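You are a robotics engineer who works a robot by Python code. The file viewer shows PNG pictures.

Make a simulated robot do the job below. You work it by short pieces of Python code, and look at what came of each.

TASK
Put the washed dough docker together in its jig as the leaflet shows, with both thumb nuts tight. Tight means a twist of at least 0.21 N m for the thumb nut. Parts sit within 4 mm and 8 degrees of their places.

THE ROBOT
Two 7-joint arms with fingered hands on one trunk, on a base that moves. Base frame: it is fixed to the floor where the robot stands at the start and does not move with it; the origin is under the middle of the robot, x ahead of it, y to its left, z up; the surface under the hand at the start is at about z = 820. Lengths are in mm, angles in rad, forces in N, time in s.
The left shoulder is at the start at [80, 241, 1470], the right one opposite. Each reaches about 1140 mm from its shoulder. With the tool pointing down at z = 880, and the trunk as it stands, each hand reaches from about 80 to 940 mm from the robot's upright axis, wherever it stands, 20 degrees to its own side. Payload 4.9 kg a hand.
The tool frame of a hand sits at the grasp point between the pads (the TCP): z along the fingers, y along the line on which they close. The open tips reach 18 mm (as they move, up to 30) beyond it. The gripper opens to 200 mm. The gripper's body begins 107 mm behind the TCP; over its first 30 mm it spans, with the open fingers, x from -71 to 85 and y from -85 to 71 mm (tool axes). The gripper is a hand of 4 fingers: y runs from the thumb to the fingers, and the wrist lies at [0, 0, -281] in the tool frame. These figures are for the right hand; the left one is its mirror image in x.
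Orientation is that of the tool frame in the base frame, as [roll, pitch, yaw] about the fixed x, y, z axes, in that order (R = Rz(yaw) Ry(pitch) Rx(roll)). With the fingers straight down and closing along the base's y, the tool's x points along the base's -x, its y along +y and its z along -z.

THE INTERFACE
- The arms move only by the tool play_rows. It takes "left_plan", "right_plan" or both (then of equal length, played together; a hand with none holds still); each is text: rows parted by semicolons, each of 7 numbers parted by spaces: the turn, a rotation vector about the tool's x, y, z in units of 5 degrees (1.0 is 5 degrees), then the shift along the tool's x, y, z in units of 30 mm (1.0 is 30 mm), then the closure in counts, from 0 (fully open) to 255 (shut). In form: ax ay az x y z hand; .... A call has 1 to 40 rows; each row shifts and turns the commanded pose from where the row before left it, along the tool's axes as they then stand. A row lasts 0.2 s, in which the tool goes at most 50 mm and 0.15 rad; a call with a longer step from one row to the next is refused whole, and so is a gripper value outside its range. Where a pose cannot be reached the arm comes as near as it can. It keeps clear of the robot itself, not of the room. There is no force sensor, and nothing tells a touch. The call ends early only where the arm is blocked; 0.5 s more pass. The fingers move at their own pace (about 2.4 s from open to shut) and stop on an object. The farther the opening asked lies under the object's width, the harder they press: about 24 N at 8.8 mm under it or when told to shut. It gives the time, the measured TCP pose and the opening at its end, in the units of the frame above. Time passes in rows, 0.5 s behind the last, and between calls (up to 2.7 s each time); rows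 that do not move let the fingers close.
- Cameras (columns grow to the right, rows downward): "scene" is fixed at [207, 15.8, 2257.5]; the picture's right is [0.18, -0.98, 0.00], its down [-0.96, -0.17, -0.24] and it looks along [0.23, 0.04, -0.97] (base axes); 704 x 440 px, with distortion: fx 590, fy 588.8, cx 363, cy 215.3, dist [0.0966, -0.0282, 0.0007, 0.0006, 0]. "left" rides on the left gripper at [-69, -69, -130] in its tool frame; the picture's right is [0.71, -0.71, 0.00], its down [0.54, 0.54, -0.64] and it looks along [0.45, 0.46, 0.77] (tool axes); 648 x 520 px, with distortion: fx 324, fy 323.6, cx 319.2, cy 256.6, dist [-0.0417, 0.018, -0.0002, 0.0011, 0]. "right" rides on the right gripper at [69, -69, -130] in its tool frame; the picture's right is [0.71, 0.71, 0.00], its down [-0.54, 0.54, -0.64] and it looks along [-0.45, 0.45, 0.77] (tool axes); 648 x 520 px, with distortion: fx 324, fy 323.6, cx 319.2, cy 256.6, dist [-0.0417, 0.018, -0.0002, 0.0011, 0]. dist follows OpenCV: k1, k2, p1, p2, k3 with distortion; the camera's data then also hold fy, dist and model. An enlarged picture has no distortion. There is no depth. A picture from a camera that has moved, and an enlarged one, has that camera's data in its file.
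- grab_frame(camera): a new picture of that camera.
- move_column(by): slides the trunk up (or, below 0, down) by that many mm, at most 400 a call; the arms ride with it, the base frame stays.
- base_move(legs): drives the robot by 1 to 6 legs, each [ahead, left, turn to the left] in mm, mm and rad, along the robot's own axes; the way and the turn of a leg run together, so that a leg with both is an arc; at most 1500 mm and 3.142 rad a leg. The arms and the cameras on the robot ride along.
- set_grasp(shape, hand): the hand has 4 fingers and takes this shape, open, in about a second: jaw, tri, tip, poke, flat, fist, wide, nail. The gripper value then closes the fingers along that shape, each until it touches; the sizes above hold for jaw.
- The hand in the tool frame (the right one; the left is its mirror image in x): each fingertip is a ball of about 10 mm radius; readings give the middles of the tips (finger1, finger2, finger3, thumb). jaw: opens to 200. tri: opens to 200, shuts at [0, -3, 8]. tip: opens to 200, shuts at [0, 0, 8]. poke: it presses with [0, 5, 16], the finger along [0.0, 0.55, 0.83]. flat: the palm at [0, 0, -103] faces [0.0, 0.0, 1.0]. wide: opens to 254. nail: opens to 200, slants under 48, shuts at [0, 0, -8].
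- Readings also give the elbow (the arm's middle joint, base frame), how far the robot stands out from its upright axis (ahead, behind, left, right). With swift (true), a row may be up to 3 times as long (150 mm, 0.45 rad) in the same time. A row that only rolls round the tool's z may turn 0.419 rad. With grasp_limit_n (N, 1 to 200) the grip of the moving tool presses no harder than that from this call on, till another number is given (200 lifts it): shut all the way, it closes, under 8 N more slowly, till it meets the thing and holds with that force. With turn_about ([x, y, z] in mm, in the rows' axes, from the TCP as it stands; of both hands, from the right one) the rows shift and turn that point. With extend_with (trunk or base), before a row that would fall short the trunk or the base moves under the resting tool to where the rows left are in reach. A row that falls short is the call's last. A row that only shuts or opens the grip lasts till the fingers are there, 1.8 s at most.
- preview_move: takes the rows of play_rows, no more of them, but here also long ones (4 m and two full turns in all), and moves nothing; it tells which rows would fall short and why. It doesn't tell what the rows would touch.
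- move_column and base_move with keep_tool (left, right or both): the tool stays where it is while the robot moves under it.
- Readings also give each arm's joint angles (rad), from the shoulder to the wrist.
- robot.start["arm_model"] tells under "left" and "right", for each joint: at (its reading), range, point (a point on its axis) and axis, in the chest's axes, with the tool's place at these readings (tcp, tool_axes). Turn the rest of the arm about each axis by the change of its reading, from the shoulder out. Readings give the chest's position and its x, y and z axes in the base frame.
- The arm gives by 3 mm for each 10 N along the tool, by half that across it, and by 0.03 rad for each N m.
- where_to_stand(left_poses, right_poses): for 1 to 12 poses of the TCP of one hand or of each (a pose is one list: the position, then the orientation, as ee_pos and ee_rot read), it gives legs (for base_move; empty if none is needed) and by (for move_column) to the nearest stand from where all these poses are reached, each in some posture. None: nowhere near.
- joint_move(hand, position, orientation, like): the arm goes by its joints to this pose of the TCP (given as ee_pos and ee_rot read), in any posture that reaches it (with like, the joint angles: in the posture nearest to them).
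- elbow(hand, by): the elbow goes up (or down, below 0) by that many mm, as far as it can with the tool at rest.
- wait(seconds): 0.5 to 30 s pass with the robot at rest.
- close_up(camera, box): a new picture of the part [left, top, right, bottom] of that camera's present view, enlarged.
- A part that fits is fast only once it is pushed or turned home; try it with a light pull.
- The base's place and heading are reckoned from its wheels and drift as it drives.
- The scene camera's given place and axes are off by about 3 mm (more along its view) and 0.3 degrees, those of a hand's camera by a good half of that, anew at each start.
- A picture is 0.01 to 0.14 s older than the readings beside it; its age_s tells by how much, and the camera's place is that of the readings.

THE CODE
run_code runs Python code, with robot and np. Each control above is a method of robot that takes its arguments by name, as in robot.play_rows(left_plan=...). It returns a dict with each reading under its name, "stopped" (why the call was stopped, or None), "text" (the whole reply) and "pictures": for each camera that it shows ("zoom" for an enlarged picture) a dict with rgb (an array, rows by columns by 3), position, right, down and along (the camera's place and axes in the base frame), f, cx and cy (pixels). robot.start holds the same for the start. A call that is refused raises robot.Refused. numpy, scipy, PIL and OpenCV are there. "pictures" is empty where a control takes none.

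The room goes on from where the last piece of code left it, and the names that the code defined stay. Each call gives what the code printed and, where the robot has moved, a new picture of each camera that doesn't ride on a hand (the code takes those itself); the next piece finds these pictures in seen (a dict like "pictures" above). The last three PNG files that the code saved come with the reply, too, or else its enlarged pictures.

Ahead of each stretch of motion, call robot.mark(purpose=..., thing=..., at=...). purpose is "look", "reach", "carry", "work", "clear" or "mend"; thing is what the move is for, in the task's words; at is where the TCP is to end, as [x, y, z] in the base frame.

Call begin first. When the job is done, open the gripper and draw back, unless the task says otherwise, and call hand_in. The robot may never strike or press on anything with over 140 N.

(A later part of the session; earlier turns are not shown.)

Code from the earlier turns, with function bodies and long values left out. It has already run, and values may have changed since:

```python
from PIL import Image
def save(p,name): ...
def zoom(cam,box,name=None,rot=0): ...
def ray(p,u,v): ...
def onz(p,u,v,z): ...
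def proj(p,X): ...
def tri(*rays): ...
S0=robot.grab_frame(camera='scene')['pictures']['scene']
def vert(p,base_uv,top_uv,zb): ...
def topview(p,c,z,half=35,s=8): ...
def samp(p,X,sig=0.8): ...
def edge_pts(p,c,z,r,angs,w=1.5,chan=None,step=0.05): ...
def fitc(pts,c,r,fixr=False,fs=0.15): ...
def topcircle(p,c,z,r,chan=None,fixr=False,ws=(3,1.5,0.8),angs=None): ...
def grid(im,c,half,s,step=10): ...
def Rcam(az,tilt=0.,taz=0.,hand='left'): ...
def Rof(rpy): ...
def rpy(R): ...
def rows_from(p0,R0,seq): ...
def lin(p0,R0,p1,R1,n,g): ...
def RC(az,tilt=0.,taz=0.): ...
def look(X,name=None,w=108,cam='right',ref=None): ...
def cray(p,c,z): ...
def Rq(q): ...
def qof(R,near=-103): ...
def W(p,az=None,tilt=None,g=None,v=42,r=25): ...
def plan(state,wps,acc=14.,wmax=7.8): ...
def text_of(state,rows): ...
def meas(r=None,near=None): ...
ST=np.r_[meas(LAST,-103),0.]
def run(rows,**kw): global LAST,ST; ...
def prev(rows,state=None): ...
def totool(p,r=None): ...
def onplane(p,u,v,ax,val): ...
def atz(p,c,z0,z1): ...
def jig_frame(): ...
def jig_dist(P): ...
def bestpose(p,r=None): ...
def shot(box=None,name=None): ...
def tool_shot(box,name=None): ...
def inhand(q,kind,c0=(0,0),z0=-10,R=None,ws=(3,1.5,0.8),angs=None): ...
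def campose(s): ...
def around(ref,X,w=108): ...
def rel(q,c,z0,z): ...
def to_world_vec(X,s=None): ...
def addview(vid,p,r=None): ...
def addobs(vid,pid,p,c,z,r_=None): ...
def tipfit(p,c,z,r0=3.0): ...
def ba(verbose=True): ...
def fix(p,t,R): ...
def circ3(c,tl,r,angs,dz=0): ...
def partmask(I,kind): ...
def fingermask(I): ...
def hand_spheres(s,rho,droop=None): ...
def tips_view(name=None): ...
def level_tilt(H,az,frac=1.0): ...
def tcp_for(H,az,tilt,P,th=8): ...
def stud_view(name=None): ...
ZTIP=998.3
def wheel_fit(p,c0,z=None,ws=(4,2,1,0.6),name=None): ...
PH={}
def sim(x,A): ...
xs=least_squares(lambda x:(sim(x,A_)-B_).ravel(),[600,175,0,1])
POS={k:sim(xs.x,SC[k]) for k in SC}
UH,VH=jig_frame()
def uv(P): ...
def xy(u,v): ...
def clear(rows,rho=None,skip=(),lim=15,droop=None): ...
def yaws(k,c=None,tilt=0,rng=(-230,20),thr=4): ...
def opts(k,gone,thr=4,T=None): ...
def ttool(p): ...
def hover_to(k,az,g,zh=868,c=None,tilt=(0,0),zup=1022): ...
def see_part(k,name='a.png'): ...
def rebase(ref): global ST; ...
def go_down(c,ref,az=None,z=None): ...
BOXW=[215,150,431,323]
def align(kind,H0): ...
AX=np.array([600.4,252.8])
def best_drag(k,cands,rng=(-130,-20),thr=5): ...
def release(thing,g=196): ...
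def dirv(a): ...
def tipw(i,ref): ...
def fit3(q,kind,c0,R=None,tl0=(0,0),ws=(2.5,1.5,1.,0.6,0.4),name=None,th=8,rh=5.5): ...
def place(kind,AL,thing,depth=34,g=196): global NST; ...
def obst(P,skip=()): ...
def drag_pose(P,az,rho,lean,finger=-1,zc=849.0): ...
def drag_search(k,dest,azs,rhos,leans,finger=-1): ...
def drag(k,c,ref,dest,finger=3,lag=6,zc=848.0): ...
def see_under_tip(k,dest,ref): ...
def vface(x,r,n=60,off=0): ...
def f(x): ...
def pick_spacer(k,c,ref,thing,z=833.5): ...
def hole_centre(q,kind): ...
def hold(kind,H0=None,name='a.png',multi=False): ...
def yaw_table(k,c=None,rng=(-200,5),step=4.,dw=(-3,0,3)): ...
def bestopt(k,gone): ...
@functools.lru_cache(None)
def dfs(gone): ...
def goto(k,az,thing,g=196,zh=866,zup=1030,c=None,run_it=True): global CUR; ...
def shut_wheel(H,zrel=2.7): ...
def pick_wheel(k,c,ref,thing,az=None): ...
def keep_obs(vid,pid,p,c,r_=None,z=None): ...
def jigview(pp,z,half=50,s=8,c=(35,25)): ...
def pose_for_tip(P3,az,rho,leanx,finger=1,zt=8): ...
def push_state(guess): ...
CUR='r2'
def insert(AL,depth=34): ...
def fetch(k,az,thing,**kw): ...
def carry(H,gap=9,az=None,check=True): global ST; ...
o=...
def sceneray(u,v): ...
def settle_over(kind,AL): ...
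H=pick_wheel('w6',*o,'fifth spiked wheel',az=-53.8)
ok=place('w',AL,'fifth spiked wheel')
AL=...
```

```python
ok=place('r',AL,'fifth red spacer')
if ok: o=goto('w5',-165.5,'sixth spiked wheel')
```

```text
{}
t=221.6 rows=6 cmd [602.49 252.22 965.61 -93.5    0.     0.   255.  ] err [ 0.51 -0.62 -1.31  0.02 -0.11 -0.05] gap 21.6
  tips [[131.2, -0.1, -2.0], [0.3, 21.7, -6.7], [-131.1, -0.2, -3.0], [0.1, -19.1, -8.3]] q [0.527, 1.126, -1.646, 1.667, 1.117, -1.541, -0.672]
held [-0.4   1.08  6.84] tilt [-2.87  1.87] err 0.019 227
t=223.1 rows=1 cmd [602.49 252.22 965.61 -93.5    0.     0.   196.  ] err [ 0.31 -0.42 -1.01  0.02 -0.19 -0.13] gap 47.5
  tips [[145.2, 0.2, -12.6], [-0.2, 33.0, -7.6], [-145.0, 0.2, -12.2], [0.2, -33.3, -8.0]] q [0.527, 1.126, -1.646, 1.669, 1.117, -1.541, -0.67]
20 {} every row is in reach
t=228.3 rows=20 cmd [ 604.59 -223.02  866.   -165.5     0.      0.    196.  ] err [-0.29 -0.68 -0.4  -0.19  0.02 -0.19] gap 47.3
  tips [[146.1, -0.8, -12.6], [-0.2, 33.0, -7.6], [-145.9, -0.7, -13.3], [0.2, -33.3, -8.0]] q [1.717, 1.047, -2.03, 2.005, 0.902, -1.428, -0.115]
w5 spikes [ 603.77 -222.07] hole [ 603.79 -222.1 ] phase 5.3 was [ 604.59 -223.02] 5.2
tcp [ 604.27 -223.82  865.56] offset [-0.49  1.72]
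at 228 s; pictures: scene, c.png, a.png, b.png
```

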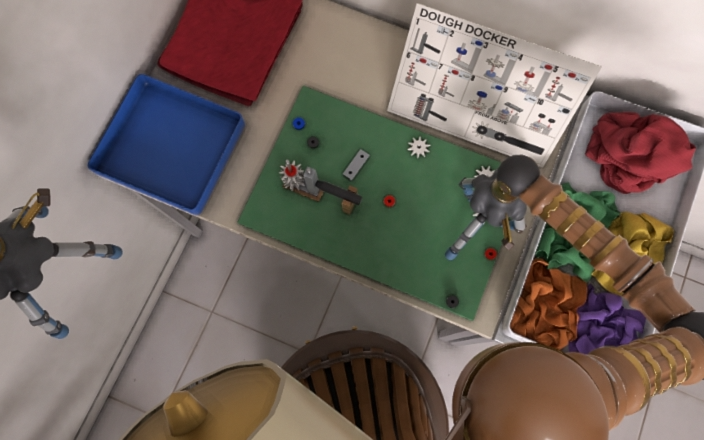

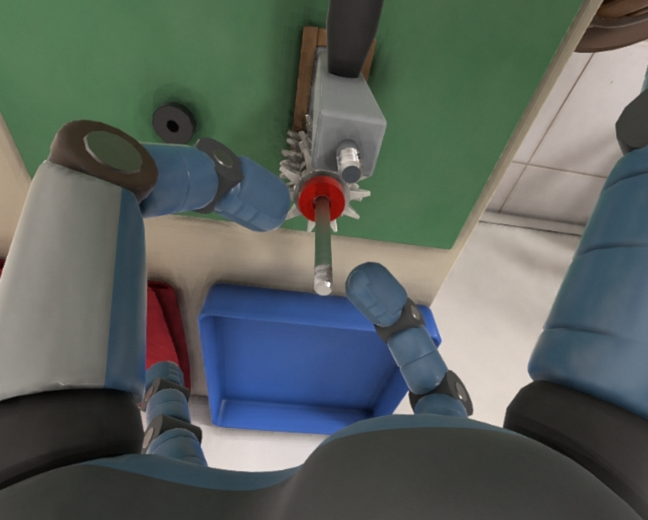

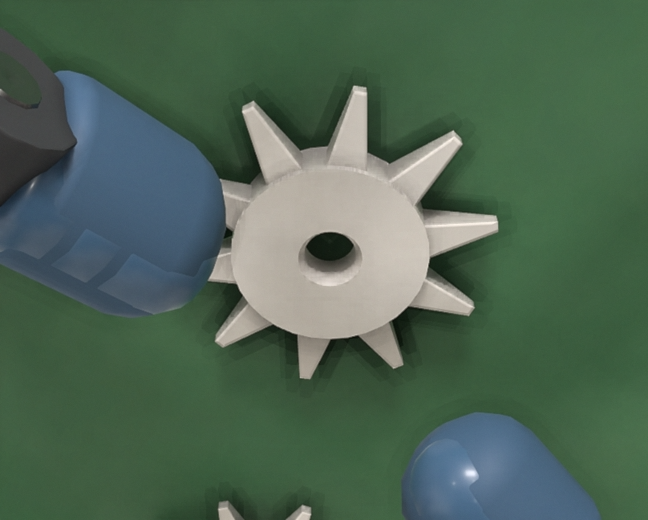

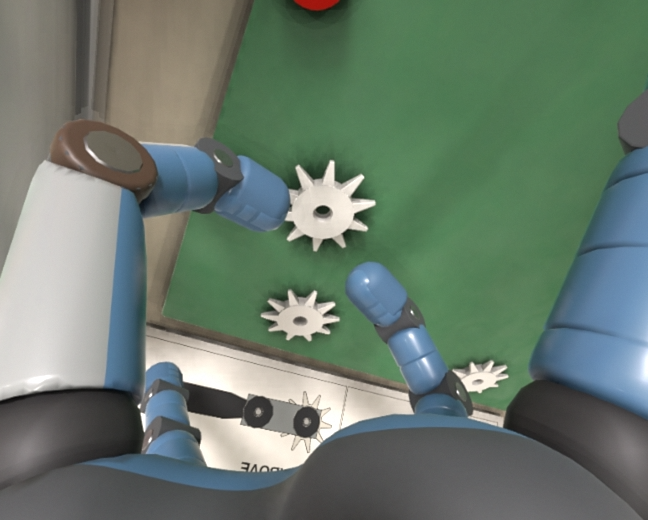

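```python
ref5=o[1]; shot([0,0,200,160],'c.png')
print('table edge',uv(onz(ref5,112,50,831)),'mat edge',uv(onz(ref5,232,70,833.7)))
for u_ in (595,605,615):
    for px in ((78,50),(0,50),(0,240)):
        o_,d_=ray(ref5,*px); t_=(u_-uv(o_)[0])/(d_[:2]@UH); print(u_,px,np.round((o_+t_*d_)[2],0),end='; ')
    print()
print('leaflet foot',uv(onz(ref5,150,326,831)),uv(onz(ref5,390,383,831)),uv(onz(ref5,500,412,831)),'mat far edge',uv(onz(ref5,300,355,833.7)))
H=pick_wheel('w5',*o,'sixth spiked wheel',az=-165.7)
if H and carry(H): AL=settle_over('w',align('w',H))
Image.open('c.png').save('d.png')
```

```text
table edge (np.float64(578.4930858957042), np.float64(78.14098072779638)) mat edge (np.float64(529.5135655046084), np.float64(62.125256433379896))
595 (78, 50) 824.0; 595 (0, 50) 869.0; 595 (0, 240) 882.0; 
605 (78, 50) 805.0; 605 (0, 50) 854.0; 605 (0, 240) 869.0; 
615 (78, 50) 786.0; 615 (0, 50) 840.0; 615 (0, 240) 856.0; 
leaflet foot (np.float64(535.5619867818853), np.float64(266.9812380441039)) (np.float64(312.0653820530677), np.float64(255.3449151439101)) (np.float64(161.5113556737638), np.float64(255.53103050118264)) mat far edge (np.float64(412.89334965614717), np.float64(246.04123308856475))
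t=229.5 rows=4 cmd [ 603.79 -222.1   840.3  -165.7     0.      0.    196.  ] err [-0.39 -0.3   0.3   0.01  0.12 -0.24] gap 47.3
  tips [[146.1, -0.8, -12.6], [-0.2, 33.0, -7.6], [-145.9, -0.7, -13.3], [0.2, -33.3, -8.0]] q [1.714, 1.023, -2.059, 1.96, 0.873, -1.393, -0.129]
held [-0.13  1.02  1.36] tilt [-0.05 -0.02] err 0.037 333
t=231.7 rows=8 cmd [ 603.69 -221.04  839.96 -165.7     0.      0.    255.  ] err [-1.09  0.04  1.24  0.01  0.02 -0.19] gap 25.8
  tips [[132.9, 0.1, -2.9], [-0.5, 21.9, -7.9], [-132.8, -0.9, -2.4], [-0.4, -24.9, -7.3]] q [1.714, 1.021, -2.059, 1.962, 0.871, -1.393, -0.124]
t=232.7 rows=3 cmd [ 603.69 -221.04  856.96 -165.7     0.      0.    255.  ] err [-0.79  1.44 -0.56  0.01  0.02 -0.19] gap 26.0
  tips [[131.4, 0.0, -1.6], [0.3, 21.9, -6.6], [-132.2, -0.7, -2.4], [-0.4, -24.9, -7.3]] q [1.714, 1.037, -2.04, 1.991, 0.888, -1.419, -0.115]
held [ 1.96 -1.89  0.88] tilt [-0.22  0.14] err 0.038 281
20 {} every row is in reach
t=237.8 rows=20 cmd [ 598.68  253.15 1014.42  -93.5     0.      0.    255.  ] err [-3.38 -2.95  4.48  0.19  0.02 -0.03] gap 25.2
  tips [[131.4, 0.0, -1.6], [1.2, 22.4, -7.3], [-131.5, 0.4, -3.1], [0.2, -24.2, -8.0]] q [0.531, 1.222, -1.634, 1.742, 1.211, -1.566, -0.616]
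held [ 1.81 -1.82  0.34] tilt [-0.68  1.18] err 0.037 272
stud [588.39 201.42] 2.98 underside [ 598.35  250.33 1010.34] miss [-1.29 -1.86] off level deg 1.2 tcp err [-2.83 -2.49  3.57]
t=238.7 rows=3 cmd [ 599.78  254.73 1006.88  -93.5     0.      0.    255.  ] err [-1.98 -1.63  2.72  0.19  0.07  0.01] gap 25.2
  tips [[131.4, 0.0, -1.6], [1.2, 22.4, -7.3], [-131.5, 0.4, -3.1], [0.2, -24.2, -8.0]] q [0.524, 1.213, -1.641, 1.726, 1.203, -1.557, -0.623]
held [ 1.8  -1.83  0.35] tilt [-0.65  1.19] err 0.033 274
stud [589.18 201.77] 2.97 underside [ 599.94  252.83 1001.81] miss [-0.5   0.29] off level deg 1.4 tcp err [-2.33 -1.55  2.58]
at 239 s; pictures: scene, b.png, a.png, d.png
```

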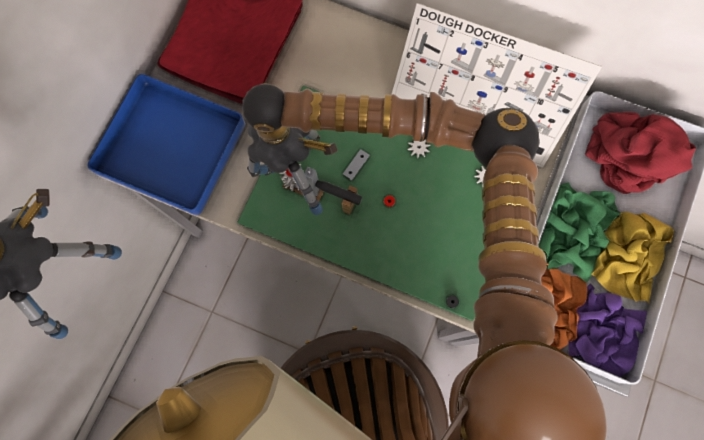

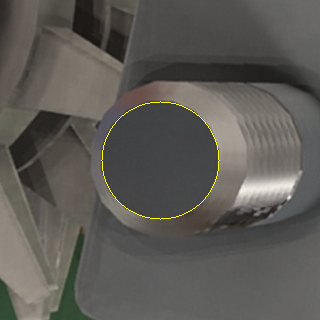

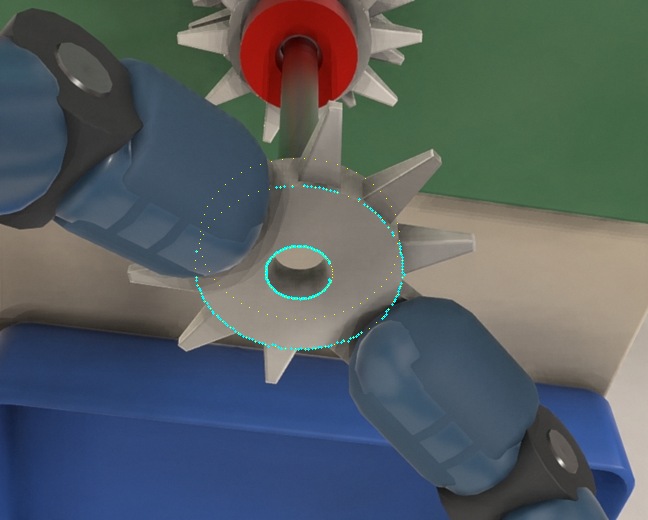

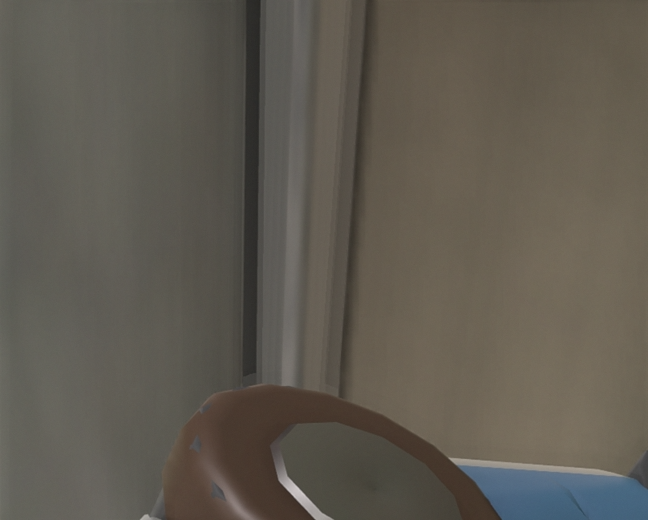

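```python
ok=place('w',AL,'sixth spiked wheel')
_obst2=obst
def obst(P,skip=()):
    D=_obst2(P,skip); U,Vv=uv(P); Z=P[:,2]
    D['bin']=np.linalg.norm(np.maximum(np.stack([580-U,abs(Vv-125)-375,Z-930],1),0),axis=1)
    dl=-(Vv-256)*0.85+(Z-830)*0.527
    D['leaflet']=np.hypot(np.maximum(np.maximum(dl,Z-1090),0),np.maximum(abs(U-357)-215,0))
    return D
if ok:
    o5=opts('r5',set(),2,yaw_table('r5',step=2.)); print(o5)
    for k in ('w2','w4'):
        for dv in (15,20,25,30):
            for gd in ([-14.8] if k=='w2' else [9.4,-26.6]):
                c_=POS[k]-dv*dirv(gd); print(k,dv,gd,[o_ for o_ in opts(k,set(),3,yaw_table(k,c_,dw=(0,)))])
    for o_ in best_drag('r7',[(u,16) for u in (495,490,485,480,475)],rng=(-180,-90))[:5]: print(o_)
```

```text
{}
t=240.2 rows=5 cmd [600.27 254.44 969.37 -93.5    0.     0.   255.  ] err [-0.87 -2.84  3.23  0.19  0.02 -0.03] gap 25.2
  tips [[131.4, 0.0, -1.6], [1.2, 22.4, -7.3], [-131.5, 0.4, -3.1], [0.2, -24.2, -8.0]] q [0.522, 1.183, -1.682, 1.686, 1.169, -1.506, -0.641]
held [ 1.66 -1.93  0.66] tilt [-0.7   0.63] err 0.044 247
t=241.7 rows=1 cmd [600.27 254.44 969.37 -93.5    0.     0.   196.  ] err [-1.17 -2.54  3.13  0.19  0.02 -0.03] gap 46.8
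  tips [[146.3, 0.4, -13.0], [0.7, 32.8, -7.5], [-142.5, 0.8, -10.7], [-0.1, -32.8, -7.4]] q [0.522, 1.183, -1.682, 1.686, 1.169, -1.506, -0.641]
[(-60.0, 3.2, 'pl'), (-58.0, 3.9, 'support'), (-168.0, 4.4, 'w2'), (-170.0, 9.2, 'w2'), (-172.0, 10.9, 'handle'), (-174.0, 8.3, 'handle'), (-176.0, 5.7, 'handle'), (-178.0, 3.1, 'handle'), (2.0, 3.1, 'handle'), (4.0, 5.7, 'handle')]
w2 15 -14.8 [(-59.8, 4.8, 'w4')]
w2 20 -14.8 [(-59.8, 6.4, 'w4')]
w2 25 -14.8 [(-59.8, 8.4, 'w4')]
w2 30 -14.8 [(-59.8, 10.9, 'w4')]
w4 15 9.4 []
w4 15 -26.6 []
w4 20 9.4 []
w4 20 -26.6 [(-35.6, 3.2, 'bin')]
w4 25 9.4 []
w4 25 -26.6 [(-35.6, 4.5, 'bin')]
w4 30 9.4 []
w4 30 -26.6 [(-35.6, 5.7, 'bin')]
(23.0, (490, 16), (-120.0, 9.3, 'bin'))
(28.0, (485, 16), (-120.0, 14.3, 'bin'))
(33.0, (480, 16), (-115.0, 11.7, 'bin'))
(38.0, (475, 16), (-115.0, 16.7, 'bin'))
at 242 s; pictures: scene, a.png, c.png
```

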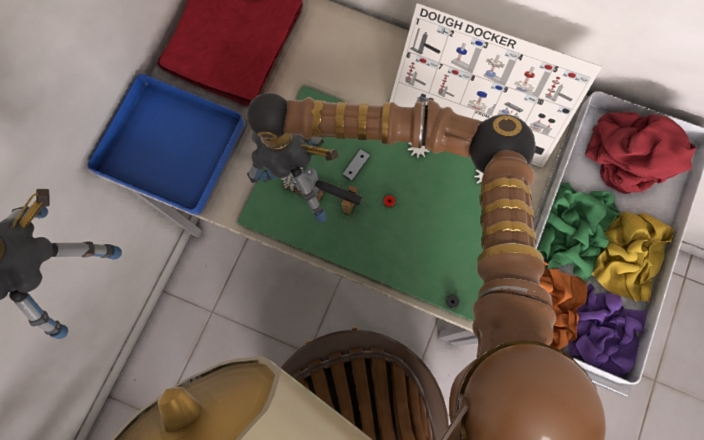

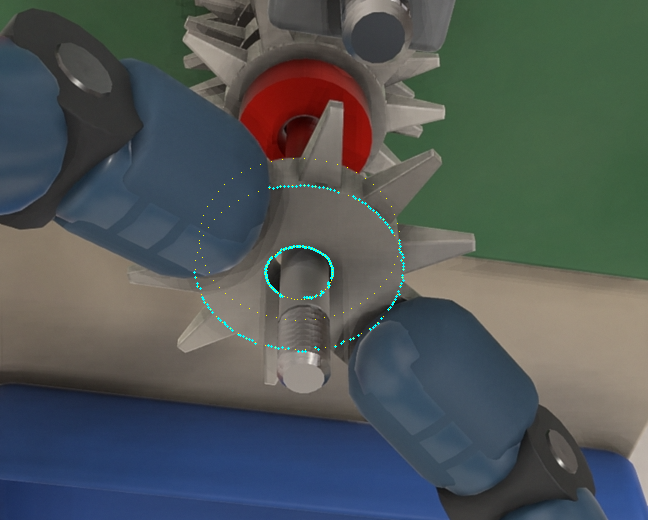

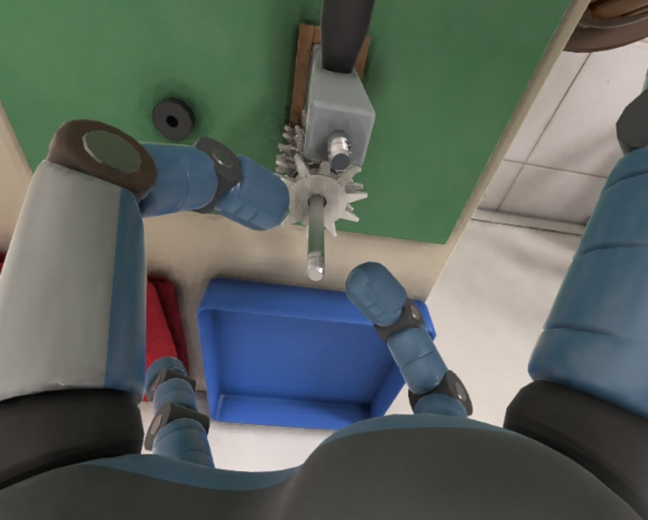

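```python
AL=fetch('r5',-171.5,'sixth red spacer')
```

```text
17 {} every row is in reach
t=245.5 rows=17 cmd [ 591.92   11.61  866.   -171.5     0.      0.    200.  ] err [ 2.48 -0.41 -1.2   0.14 -0.09 -0.12] gap 42.7
  tips [[146.3, 0.4, -13.0], [0.1, 31.3, -7.8], [-146.2, 0.4, -14.0], [0.5, -30.9, -7.9]] q [1.194, 0.916, -1.913, 1.936, 0.841, -1.534, 0.393]
r5 [592.96  12.48] 13.6 0.001 was [591.92  11.61]
tcp [594.18  11.1  864.61] offset [-1.22  1.39]
t=246.9 rows=5 cmd [ 592.96   12.48  833.5  -171.5     0.      0.    200.  ] err [-1.46  0.62  0.2   0.14 -0.12 -0.17] gap 43.1
  tips [[146.3, 0.4, -13.0], [-0.8, 32.0, -7.4], [-146.2, 0.4, -14.0], [0.5, -30.9, -7.9]] q [1.194, 0.888, -1.946, 1.881, 0.806, -1.489, 0.375]
held [ 0.45 -0.31  7.89] tilt [-0.42 -0.27] err 0.044 271
t=248.2 rows=4 cmd [ 592.96   12.48  833.39 -171.5     0.      0.    255.  ] err [-3.16 -0.98  0.21  0.14 -0.12 -0.17] gap 23.8
  tips [[142.5, 0.8, -9.4], [0.3, 22.6, -8.3], [-141.6, 0.4, -10.3], [-0.4, -19.8, -9.3]] q [1.196, 0.887, -1.948, 1.881, 0.806, -1.489, 0.375]
t=250.0 rows=3 cmd [ 592.96   12.48  852.39 -171.5     0.      0.    255.  ] err [-2.66  1.62 -1.29  0.14 -0.09 -0.12] gap 22.5
  tips [[121.2, 0.3, 3.0], [-0.6, 21.4, -8.3], [-121.6, 0.4, 2.8], [-0.3, -20.1, -7.5]] q [1.19, 0.909, -1.93, 1.916, 0.829, -1.511, 0.393]
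held [0.81 0.1  7.74] tilt [ 0.48 -0.15] err 0.036 277
16 {} every row is in reach
t=254.1 rows=16 cmd [ 600.89  252.32 1007.56  -93.5     0.      0.    255.  ] err [-0.89 -1.62 -0.06  0.02 -0.22  0.16] gap 21.1
  tips [[121.3, 0.7, 4.3], [-0.6, 21.4, -8.3], [-121.6, 0.4, 2.8], [0.0, -18.1, -8.5]] q [0.525, 1.218, -1.649, 1.724, 1.204, -1.55, -0.618]
held [1.98 0.   4.46] tilt [ 8.72 -1.9 ] err 0.019 277
stud [589.84 201.81] 2.98 underside [ 601.37  253.21 1003.74] miss [0.28 0.63] off level deg 8.7 tcp err [-0.41 -1.5  -0.38]
at 254 s; pictures: scene, b.png, a.png
```

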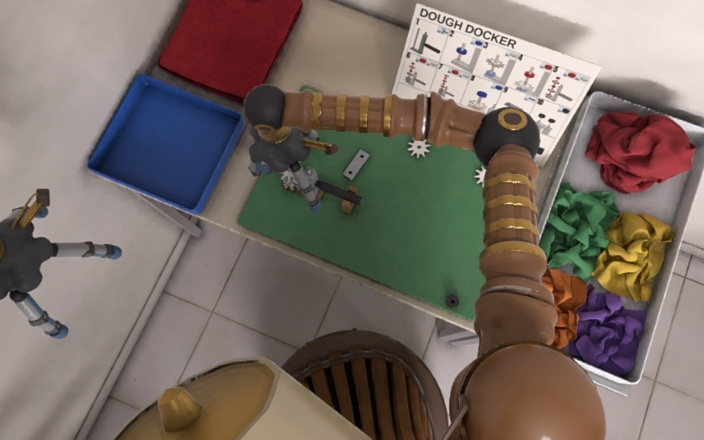

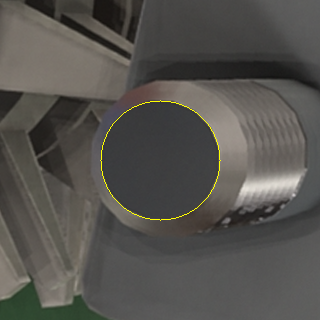

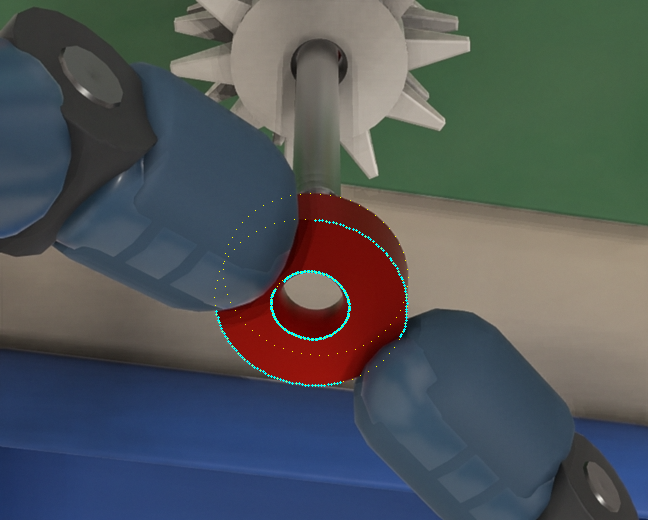

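```python
ok=place('r',AL,'sixth red spacer')
if ok:
    for gd in (-26.6,-62.6):
        for dv in (20,25,30,35):
            c_=POS['w4']-dv*dirv(gd); print('w4',dv,gd,np.round(uv(c_)),[o_ for o_ in opts('w4',set(),3,yaw_table('w4',c_,dw=(0,)))])
    for k,gd in (('w4',-26.6),('w4',-62.6),('w2',-14.8)):
        for rho in (54,65,80):
            sp=pose_for_tip(np.r_[POS[k]+37*dirv(gd),844],gd-45,rho,2,finger=-1); print(k,gd,rho,clear(sp,rho,skip=(k,),lim=20))
```

```text
{}
t=255.7 rows=6 cmd [600.61 251.69 968.13 -93.5    0.     0.   255.  ] err [-0.61 -1.09  0.87  0.02 -0.22  0.16] gap 21.0
  tips [[121.3, 0.7, 4.3], [-0.6, 21.4, -8.3], [-121.6, 0.4, 2.8], [0.0, -18.1, -8.5]] q [0.522, 1.187, -1.695, 1.684, 1.168, -1.499, -0.634]
held [ 1.79 -0.17  4.7 ] tilt [ 8.89 -1.95] err 0.027 229
t=257.2 rows=1 cmd [600.61 251.69 968.13 -93.5    0.     0.   196.  ] err [-0.71 -1.19  1.07  0.02 -0.22  0.16] gap 48.2
  tips [[145.0, 0.3, -12.5], [-0.8, 32.9, -7.6], [-141.3, 0.6, -9.6], [0.5, -32.9, -7.9]] q [0.522, 1.187, -1.695, 1.686, 1.168, -1.499, -0.634]
w4 20 -26.6 [431. 177.] [(-35.6, 3.2, 'bin')]
w4 25 -26.6 [430. 172.] [(-35.6, 4.5, 'bin')]
w4 30 -26.6 [429. 167.] [(-35.6, 5.7, 'bin')]
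w4 35 -26.6 [428. 162.] [(-35.6, 6.9, 'bin')]
w4 20 -62.6 [421. 183.] [(-35.6, 13.7, 'bin')]
w4 25 -62.6 [417. 180.] [(-35.6, 17.5, 'bin')]
w4 30 -62.6 [413. 177.] [(-35.6, 21.4, 'bin')]
w4 35 -62.6 [409. 174.] [(-35.6, 24.7, 'leaflet')]
w4 -26.6 54 {'bin': (-3.7, 'f1', 0), 'leaflet': (12.7, 'th', 0), 'w2': (19.0, 'f3', 0)}
w4 -26.6 65 {'bin': (-1.1, 'f1', 0), 'leaflet': (15.8, 'th', 0), 'w2': (18.1, 'f3', 0)}
w4 -26.6 80 {'bin': (2.6, 'f1', 0), 'leaflet': (17.6, 'th', 0), 'w2': (18.5, 'f3', 0)}
w4 -62.6 54 {'leaflet': (-11.6, 'f3', 0)}
w4 -62.6 65 {'leaflet': (-10.9, 'f3', 0)}
w4 -62.6 80 {'leaflet': (-10.0, 'f3', 0)}
w2 -14.8 54 {'leaflet': (4.5, 'th', 0), 'w4': (19.4, 'f1', 0)}
w2 -14.8 65 {'leaflet': (7.7, 'th', 0)}
w2 -14.8 80 {'leaflet': (9.8, 'th', 0)}
at 257 s; pictures: scene, a.png, c.png
```

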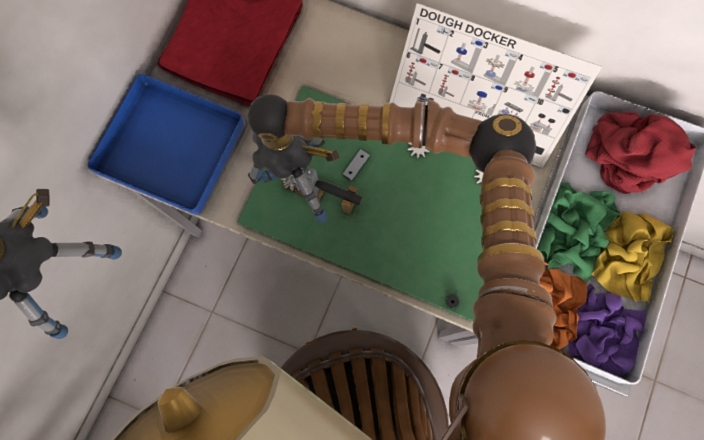

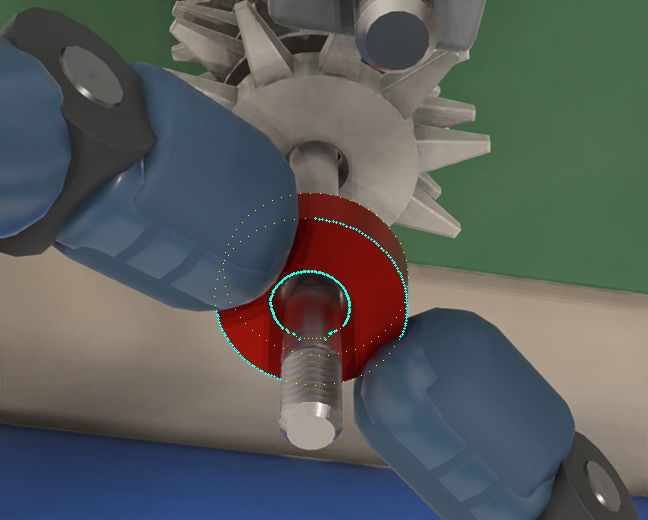

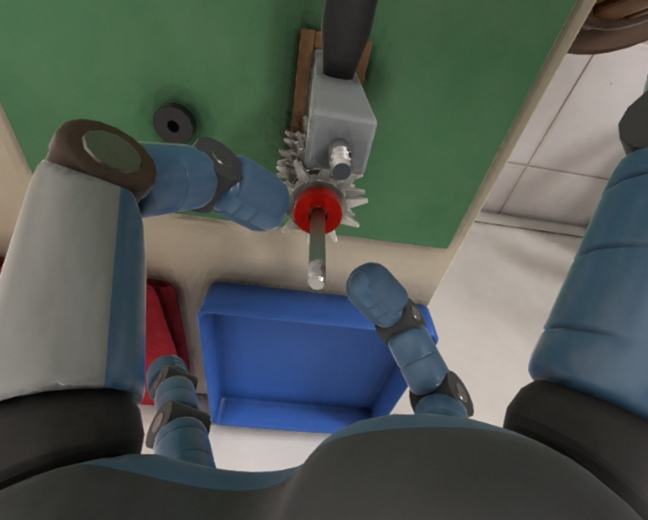

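```python
import inspect
p=zoom('scene',[180,0,620,275],'a.png')
```

```text
at 257 s; pictures: a.png
```

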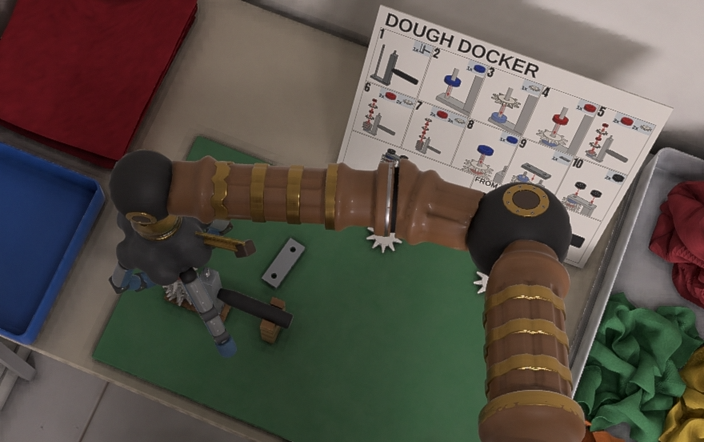

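```python
ref=shot(name='b.png')
p=zoom('scene',[0,0,704,440],'a.png')
```

```text
at 257 s; pictures: b.png, a.png
```

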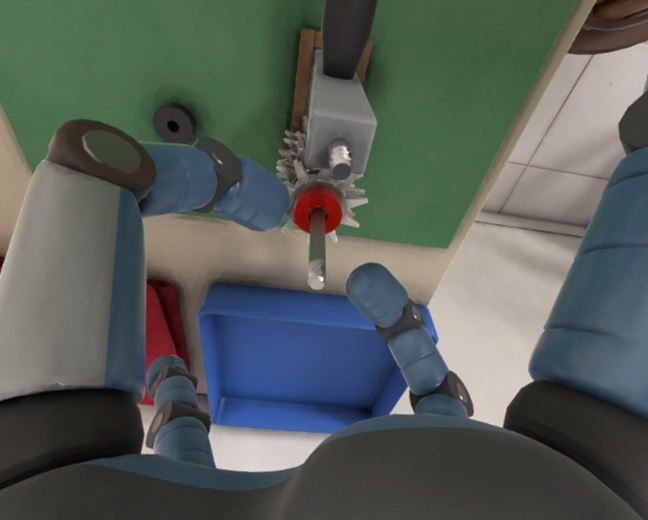

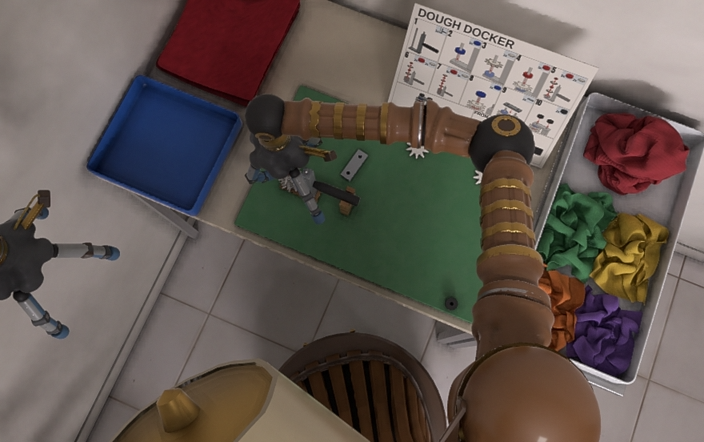

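```python
def push_pose(c,gaz,d,az,rho,z,lean=0.):
    return pose_for_tip(np.r_[np.array(c)+d*dirv(gaz),z],az,rho,lean,finger=-1)
def mincl(rows,rho,skip,gone=(),droop=None):
    cl=clear(rows,rho,skip=tuple(skip)+tuple(gone),lim=20,droop=droop); return cl
DR=[(146,-12),(135,-10),(125,-10)]
for rho in (60,70,80):
    for d in (38,0):
        s=push_pose(POS['w2'],-14.8,d,-59.8,rho,844.5); print('w2',rho,d,s,mincl(s,rho,['w2']))
for D in (25,30,35):
    c=POS['w2']-D*dirv(-14.8)
    for az in (-59.8,-95.8): print('pick w2',D,az,mincl(np.r_[c,839,az,0,0,196],33,['w2'],droop=DR))
for az in (-80,-86,-92,-98):
    for rho in (70,85,100):
        s=push_pose(POS['w4'],-62.6,38,az,rho,844.5); print('w4',az,rho,mincl(s,rho,['w4','w2','r7']))
for D in (25,30,35,40):
    c=POS['w4']-D*dirv(-62.6)
    for az in (-35.6,-71.6,-107.6): print('pick w4',D,az,mincl(np.r_[c,839,az,0,0,196],33,['w4','w2','r7'],droop=DR))
```

```text
w2 60 38 [724.2  -32.51 852.5  -59.8    0.    -0.   127.5 ] {'leaflet': (6.5, 'th', 0), 'w4': (19.2, 'f1', 0)}
w2 60 0 [687.46 -22.8  852.5  -59.8    0.    -0.   127.5 ] {'pl': (19.7, 'f3', 0)}
w2 70 38 [714.53 -29.96 852.5  -59.8    0.    -0.   102.  ] {'leaflet': (9.2, 'th', 0)}
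w2 70 0 [677.79 -20.25 852.5  -59.8    0.    -0.   102.  ] {'pl': (18.2, 'f3', 0)}
w2 80 38 [704.86 -27.4  852.5  -59.8    0.    -0.    76.5 ] {'leaflet': (9.2, 'th', 0)}
w2 80 0 [668.12 -17.69 852.5  -59.8    0.    -0.    76.5 ] {'pl': (17.5, 'f3', 0)}
pick w2 25 -59.8 {'leaflet': (17.6, 'th', 0), 'w4': (8.4, 'f1', 0)}
pick w2 25 -95.8 {'leaflet': (-6.9, 'f3', 0)}
pick w2 30 -59.8 {'w4': (10.9, 'f1', 0)}
pick w2 30 -95.8 {'leaflet': (-4.0, 'f3', 0)}
pick w2 35 -59.8 {'w4': (13.8, 'f1', 0)}
pick w2 35 -95.8 {'leaflet': (-0.8, 'f3', 0)}
w4 -80 70 {'bin': (-3.3, 'f1', 0)}
w4 -80 85 {'bin': (2.5, 'f1', 0)}
w4 -80 100 {'bin': (8.2, 'f1', 0)}
w4 -86 70 {'bin': (9.9, 'f1', 0)}
w4 -86 85 {'bin': (17.1, 'f1', 0)}
w4 -86 100 {}
w4 -92 70 {'leaflet': (17.9, 'f3', 0)}
w4 -92 85 {}
w4 -92 100 {}
w4 -98 70 {'leaflet': (3.8, 'f3', 0)}
w4 -98 85 {'leaflet': (13.5, 'f3', 0)}
w4 -98 100 {}
pick w4 25 -35.6 {'bin': (17.6, 'f1', 0), 'leaflet': (19.2, 'f1', 0)}
pick w4 25 -71.6 {'bin': (11.5, 'f1', 0), 'leaflet': (18.5, 'th', 0)}
pick w4 25 -107.6 {'leaflet': (-12.1, 'f3', 0)}
pick w4 30 -35.6 {}
pick w4 30 -71.6 {'bin': (15.3, 'f1', 0)}
pick w4 30 -107.6 {'leaflet': (-11.9, 'f3', 0)}
pick w4 35 -35.6 {}
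pick w4 35 -71.6 {'bin': (19.2, 'f1', 0)}
pick w4 35 -107.6 {'leaflet': (-11.6, 'f3', 0)}
pick w4 40 -35.6 {}
pick w4 40 -71.6 {}
pick w4 40 -107.6 {'leaflet': (-11.2, 'f3', 0)}
at 257 s; pictures: none, as the robot has not moved
```

```python
def goto_push(k,gaz,d,az,rho,thing,zh=866,zup=1030,run_it=True):
    global CUR
    CUR=k; s=push_pose(POS[k],gaz,d,az,rho,zh); c=s[:2]; a0=ST[3]
    wps=[W(np.r_[ST[:2],zup+6],v=28,r=16),W(np.r_[c,zup-40],az=a0+0.9*(az-a0),tilt=(0,0),g=s[6],v=44,r=70),W(s[:3]+[0,0,25],az=az,v=34,r=5),W(s[:3],v=14)]
    rows=plan(ST,wps,acc=10); rows[:,6]=np.where(np.linalg.norm(rows[:,:2]-ST[:2],axis=1)<25,ST[6],rows[:,6])
    cl=clear(rows,None,lim=12); pv=prev(rows); print(len(rows),cl,pv)
    if min([v[0] for v in cl.values()]+[9])<4 or 'every row' not in pv or not run_it: print('NOT RUN'); return None
    robot.mark(purpose='reach',thing=thing,at=(s[:3]-[0,0,zh-844.5]).tolist())
    run(rows); c,ref=see_part(k); save(ref,'b.png'); print('thumb',tipw(3,ref),'f2',tipw(1,ref)); return c,ref
o=goto_push('w2',-14.8,37,-59.8,70,'seventh wheel, to draw it clear of the leaflet')
```

```text
16 {} every row is in reach
t=261.4 rows=16 cmd [713.56 -29.7  874.   -59.8    0.     0.   102.  ] err [ 0.04  0.4  -1.3  -0.05 -0.37  0.1 ] gap 119.6
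  tips [[145.9, -0.3, -13.2], [1.2, 69.7, 7.5], [-146.9, 0.1, -13.1], [-0.2, -70.1, 8.1]] q [1.061, 1.201, -1.944, 1.682, 1.131, -1.265, -1.662]
w2 spikes [745.93 -39.27] hole [746.09 -39.5 ] phase 3.4 was [745.47 -38.13] 3.2
tcp [714.26 -28.68 872.84] offset [ 31.83 -10.83]
thumb [782.13 -46.43 865.19] f2 [646.61 -12.03 864.9 ]
at 261 s; pictures: scene, a.png, b.png
```

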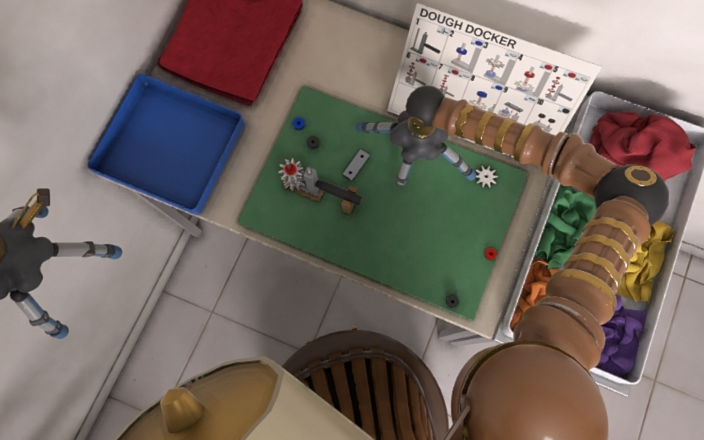

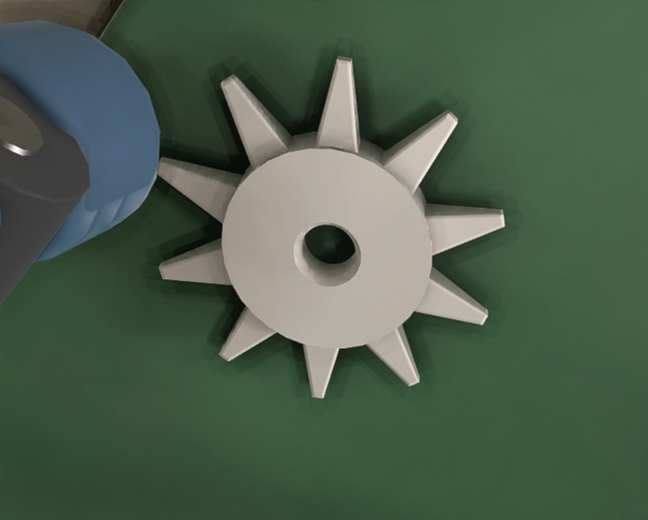

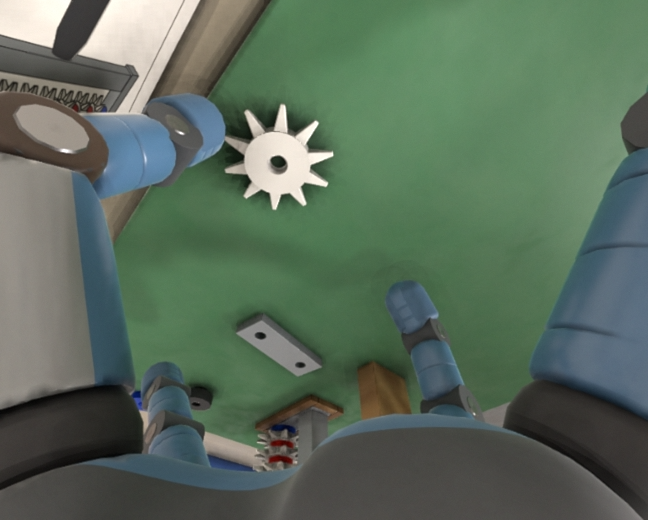

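```python
def do_push(k,c,ref,gaz,d0,dc,D,rho,az2,thing,zt=844.7,g=196,zh=866):
    """thumb down at d0 behind the part, contact at dc, part travels D; then hover over it"""
    rebase(ref); az=ST[3]; e=dirv(gaz)
    s0=push_pose(c,gaz,d0,az,rho,zt); s1=push_pose(c,gaz,dc-D,az,rho,zt); c2=np.array(c)-D*e
    robot.mark(purpose='work',thing=thing,at=s1[:3].tolist())
    r1=plan(ST,[W(s0[:3]+[0,0,10],v=10,r=4),W(s0[:3],v=6,r=2),W(s1[:3],v=7)])
    r2=plan(r1[-1],[W(s1[:3]+np.r_[4*e,16],v=8,r=5),W(np.r_[c2,zh+8],az=az2,g=g,v=12,r=4),W(np.r_[c2,zh],v=6)])
    print(clear(r1,rho,skip=(k,),lim=10),clear(r2,None,skip=(k,),lim=10),prev(np.r_[r1,r2]))
    run(np.r_[r1,r2]); POS[k]=c2
    return c2
c,ref=o
c2=do_push('w2',c,ref,PH['w2']-18,37,30,32,70,-59.8,'seventh wheel, drawn clear of the leaflet')
c,ref=see_part('w2'); save(ref,'b.png')
```

```text
{} {} every row is in reach
t=265.2 rows=16 cmd [715.13 -31.42 866.   -59.8    0.     0.   196.  ] err [ 1.77  0.12  3.4  -0.05 -0.03 -0.23] gap 50.1
  tips [[145.9, -0.3, -13.2], [-0.2, 33.7, -6.9], [-146.9, 0.1, -13.1], [0.0, -33.7, -6.9]] q [1.066, 1.203, -1.95, 1.676, 1.143, -1.255, -1.676]
w2 spikes [727.34 -31.91] hole [727.51 -32.04] phase 35.2 was [715.13 -31.42] 3.4
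tcp [716.37 -31.35 869.38] offset [11.14 -0.7 ]
at 265 s; pictures: scene, a.png, b.png
```

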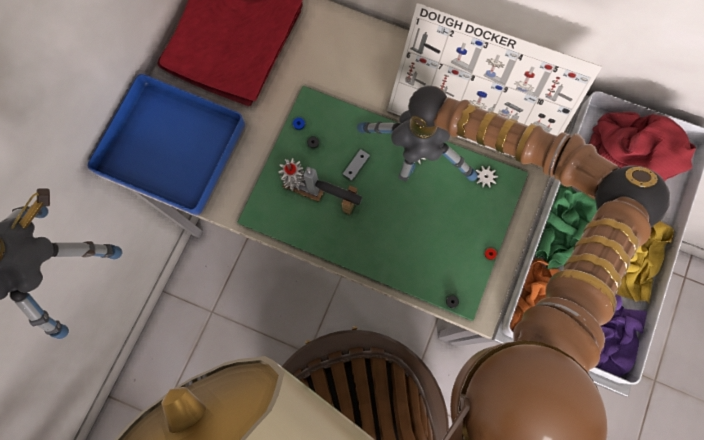

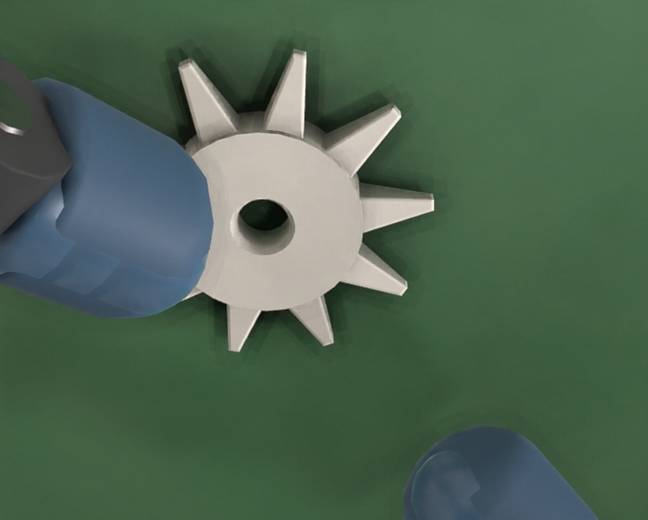

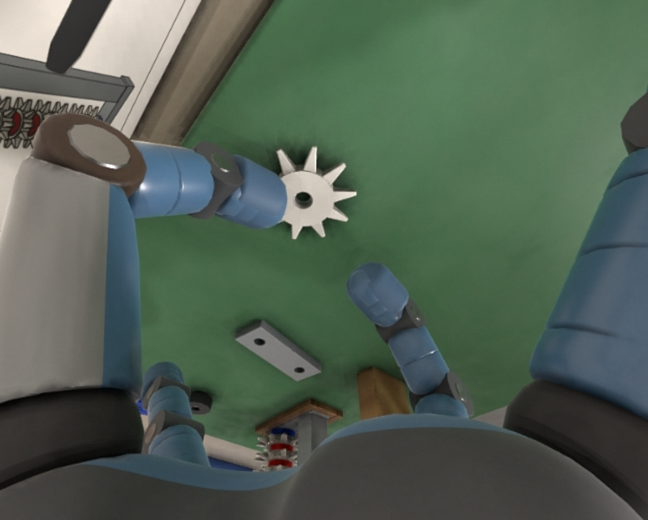

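```python
az=-63.8
cl=mincl(np.r_[c,839,az,0,0,196],33,['w2'],droop=DR); print(cl)
if min([v[0] for v in cl.values()]+[9])>4:
    robot.mark(purpose='reach',thing='seventh wheel',at=np.r_[c,839].tolist())
    H=pick_wheel('w2',c,ref,'seventh wheel',az=az)
    if H and carry(H): AL=settle_over('w',align('w',H))
```

```text
{'leaflet': (12.7, 'th', 0), 'w4': (11.6, 'f1', 0)}
t=266.6 rows=5 cmd [727.51 -32.04 840.3  -63.8    0.     0.   196.  ] err [-1.61  0.74 -2.7   0.17 -0.1  -0.03] gap 46.6
  tips [[146.2, -0.3, -14.5], [-0.5, 31.5, -7.2], [-146.9, 0.1, -13.1], [-0.1, -33.0, -6.8]] q [1.045, 1.157, -1.951, 1.588, 1.119, -1.225, -1.653]
held [-0.54  1.19  7.65] tilt [-12.03  -1.09] err 0.04 338
CHECK at the bottom
at 267 s; pictures: scene, b.png
```

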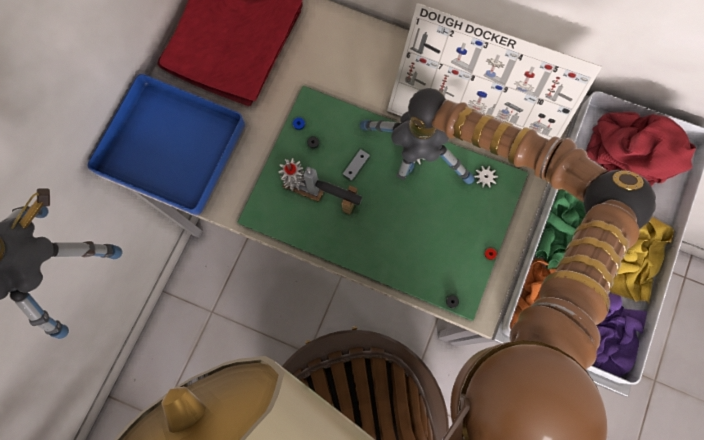

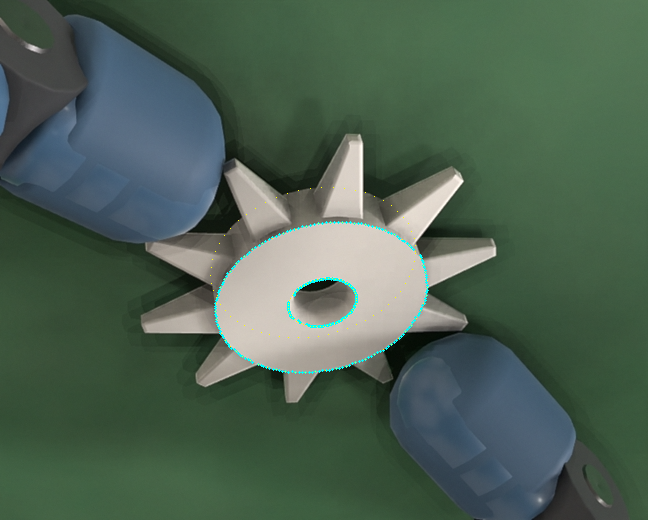

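```python
robot.mark(purpose='mend',thing='seventh wheel, let it lie flat',at=[727,-32,841])
run([ST+np.r_[0.4,-0.2,2.2,0,0,0,0],ST+np.r_[0.8,-0.4,4.2,0,0,0,0]])
H=hold('w',dict(c=np.array([0.,0.5,1.]),tilt=np.zeros(2)),'b.png'); print(H['t'])
```

```text
t=267.4 rows=2 cmd [728.31 -32.44 844.5  -63.8    0.     0.   196.  ] err [ 0.39 -0.26 -3.4   0.17 -0.14 -0.13] gap 46.6
  tips [[146.2, -0.3, -14.5], [-0.5, 31.5, -7.2], [-146.9, 0.1, -13.1], [-0.1, -33.0, -6.8]] q [1.045, 1.161, -1.948, 1.592, 1.122, -1.229, -1.653]
held [-1.3   0.45  0.81] tilt [0.23 0.29] err 0.035 329
[728.45 -32.4  841.15]
at 267 s; pictures: scene, b.png
```

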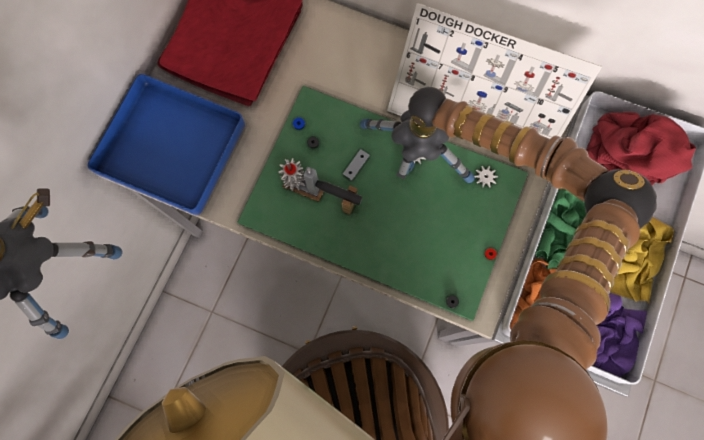

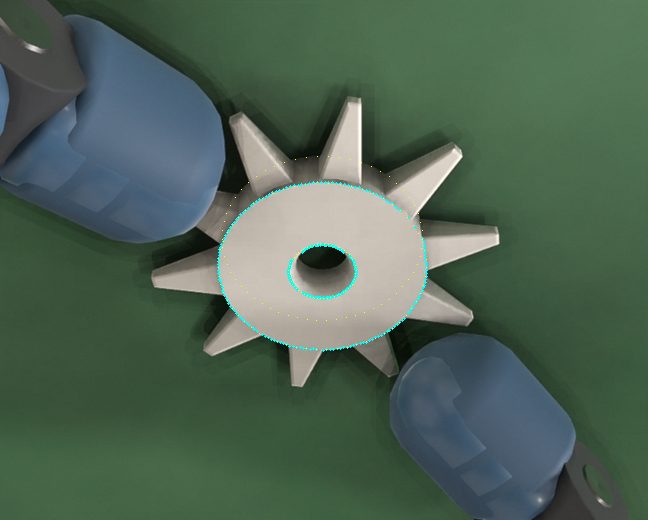

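```python
q=tool_shot(BOXW)
cc,ph,ch=wheel_fit(q,H['c'][:2],z=H['c'][2],name='a.png'); print(cc,ph,ch,'gap directions',(ph+18)%36,'pinch line 90 ->',(90-(ph+18)+18)%36-18)
tt=topview(q,H['c'][:2],H['c'][2]-3.5,45,6); Image.fromarray(grid(tt,H['c'][:2],45,6)).save('b.png')
```

```text
[-1.06  0.83] 35.96485303959148 [-1.28  0.46] gap directions 17.964853039591482 pinch line 90 -> 0.03514696040851817
at 267 s; pictures: a.png, b.png
```

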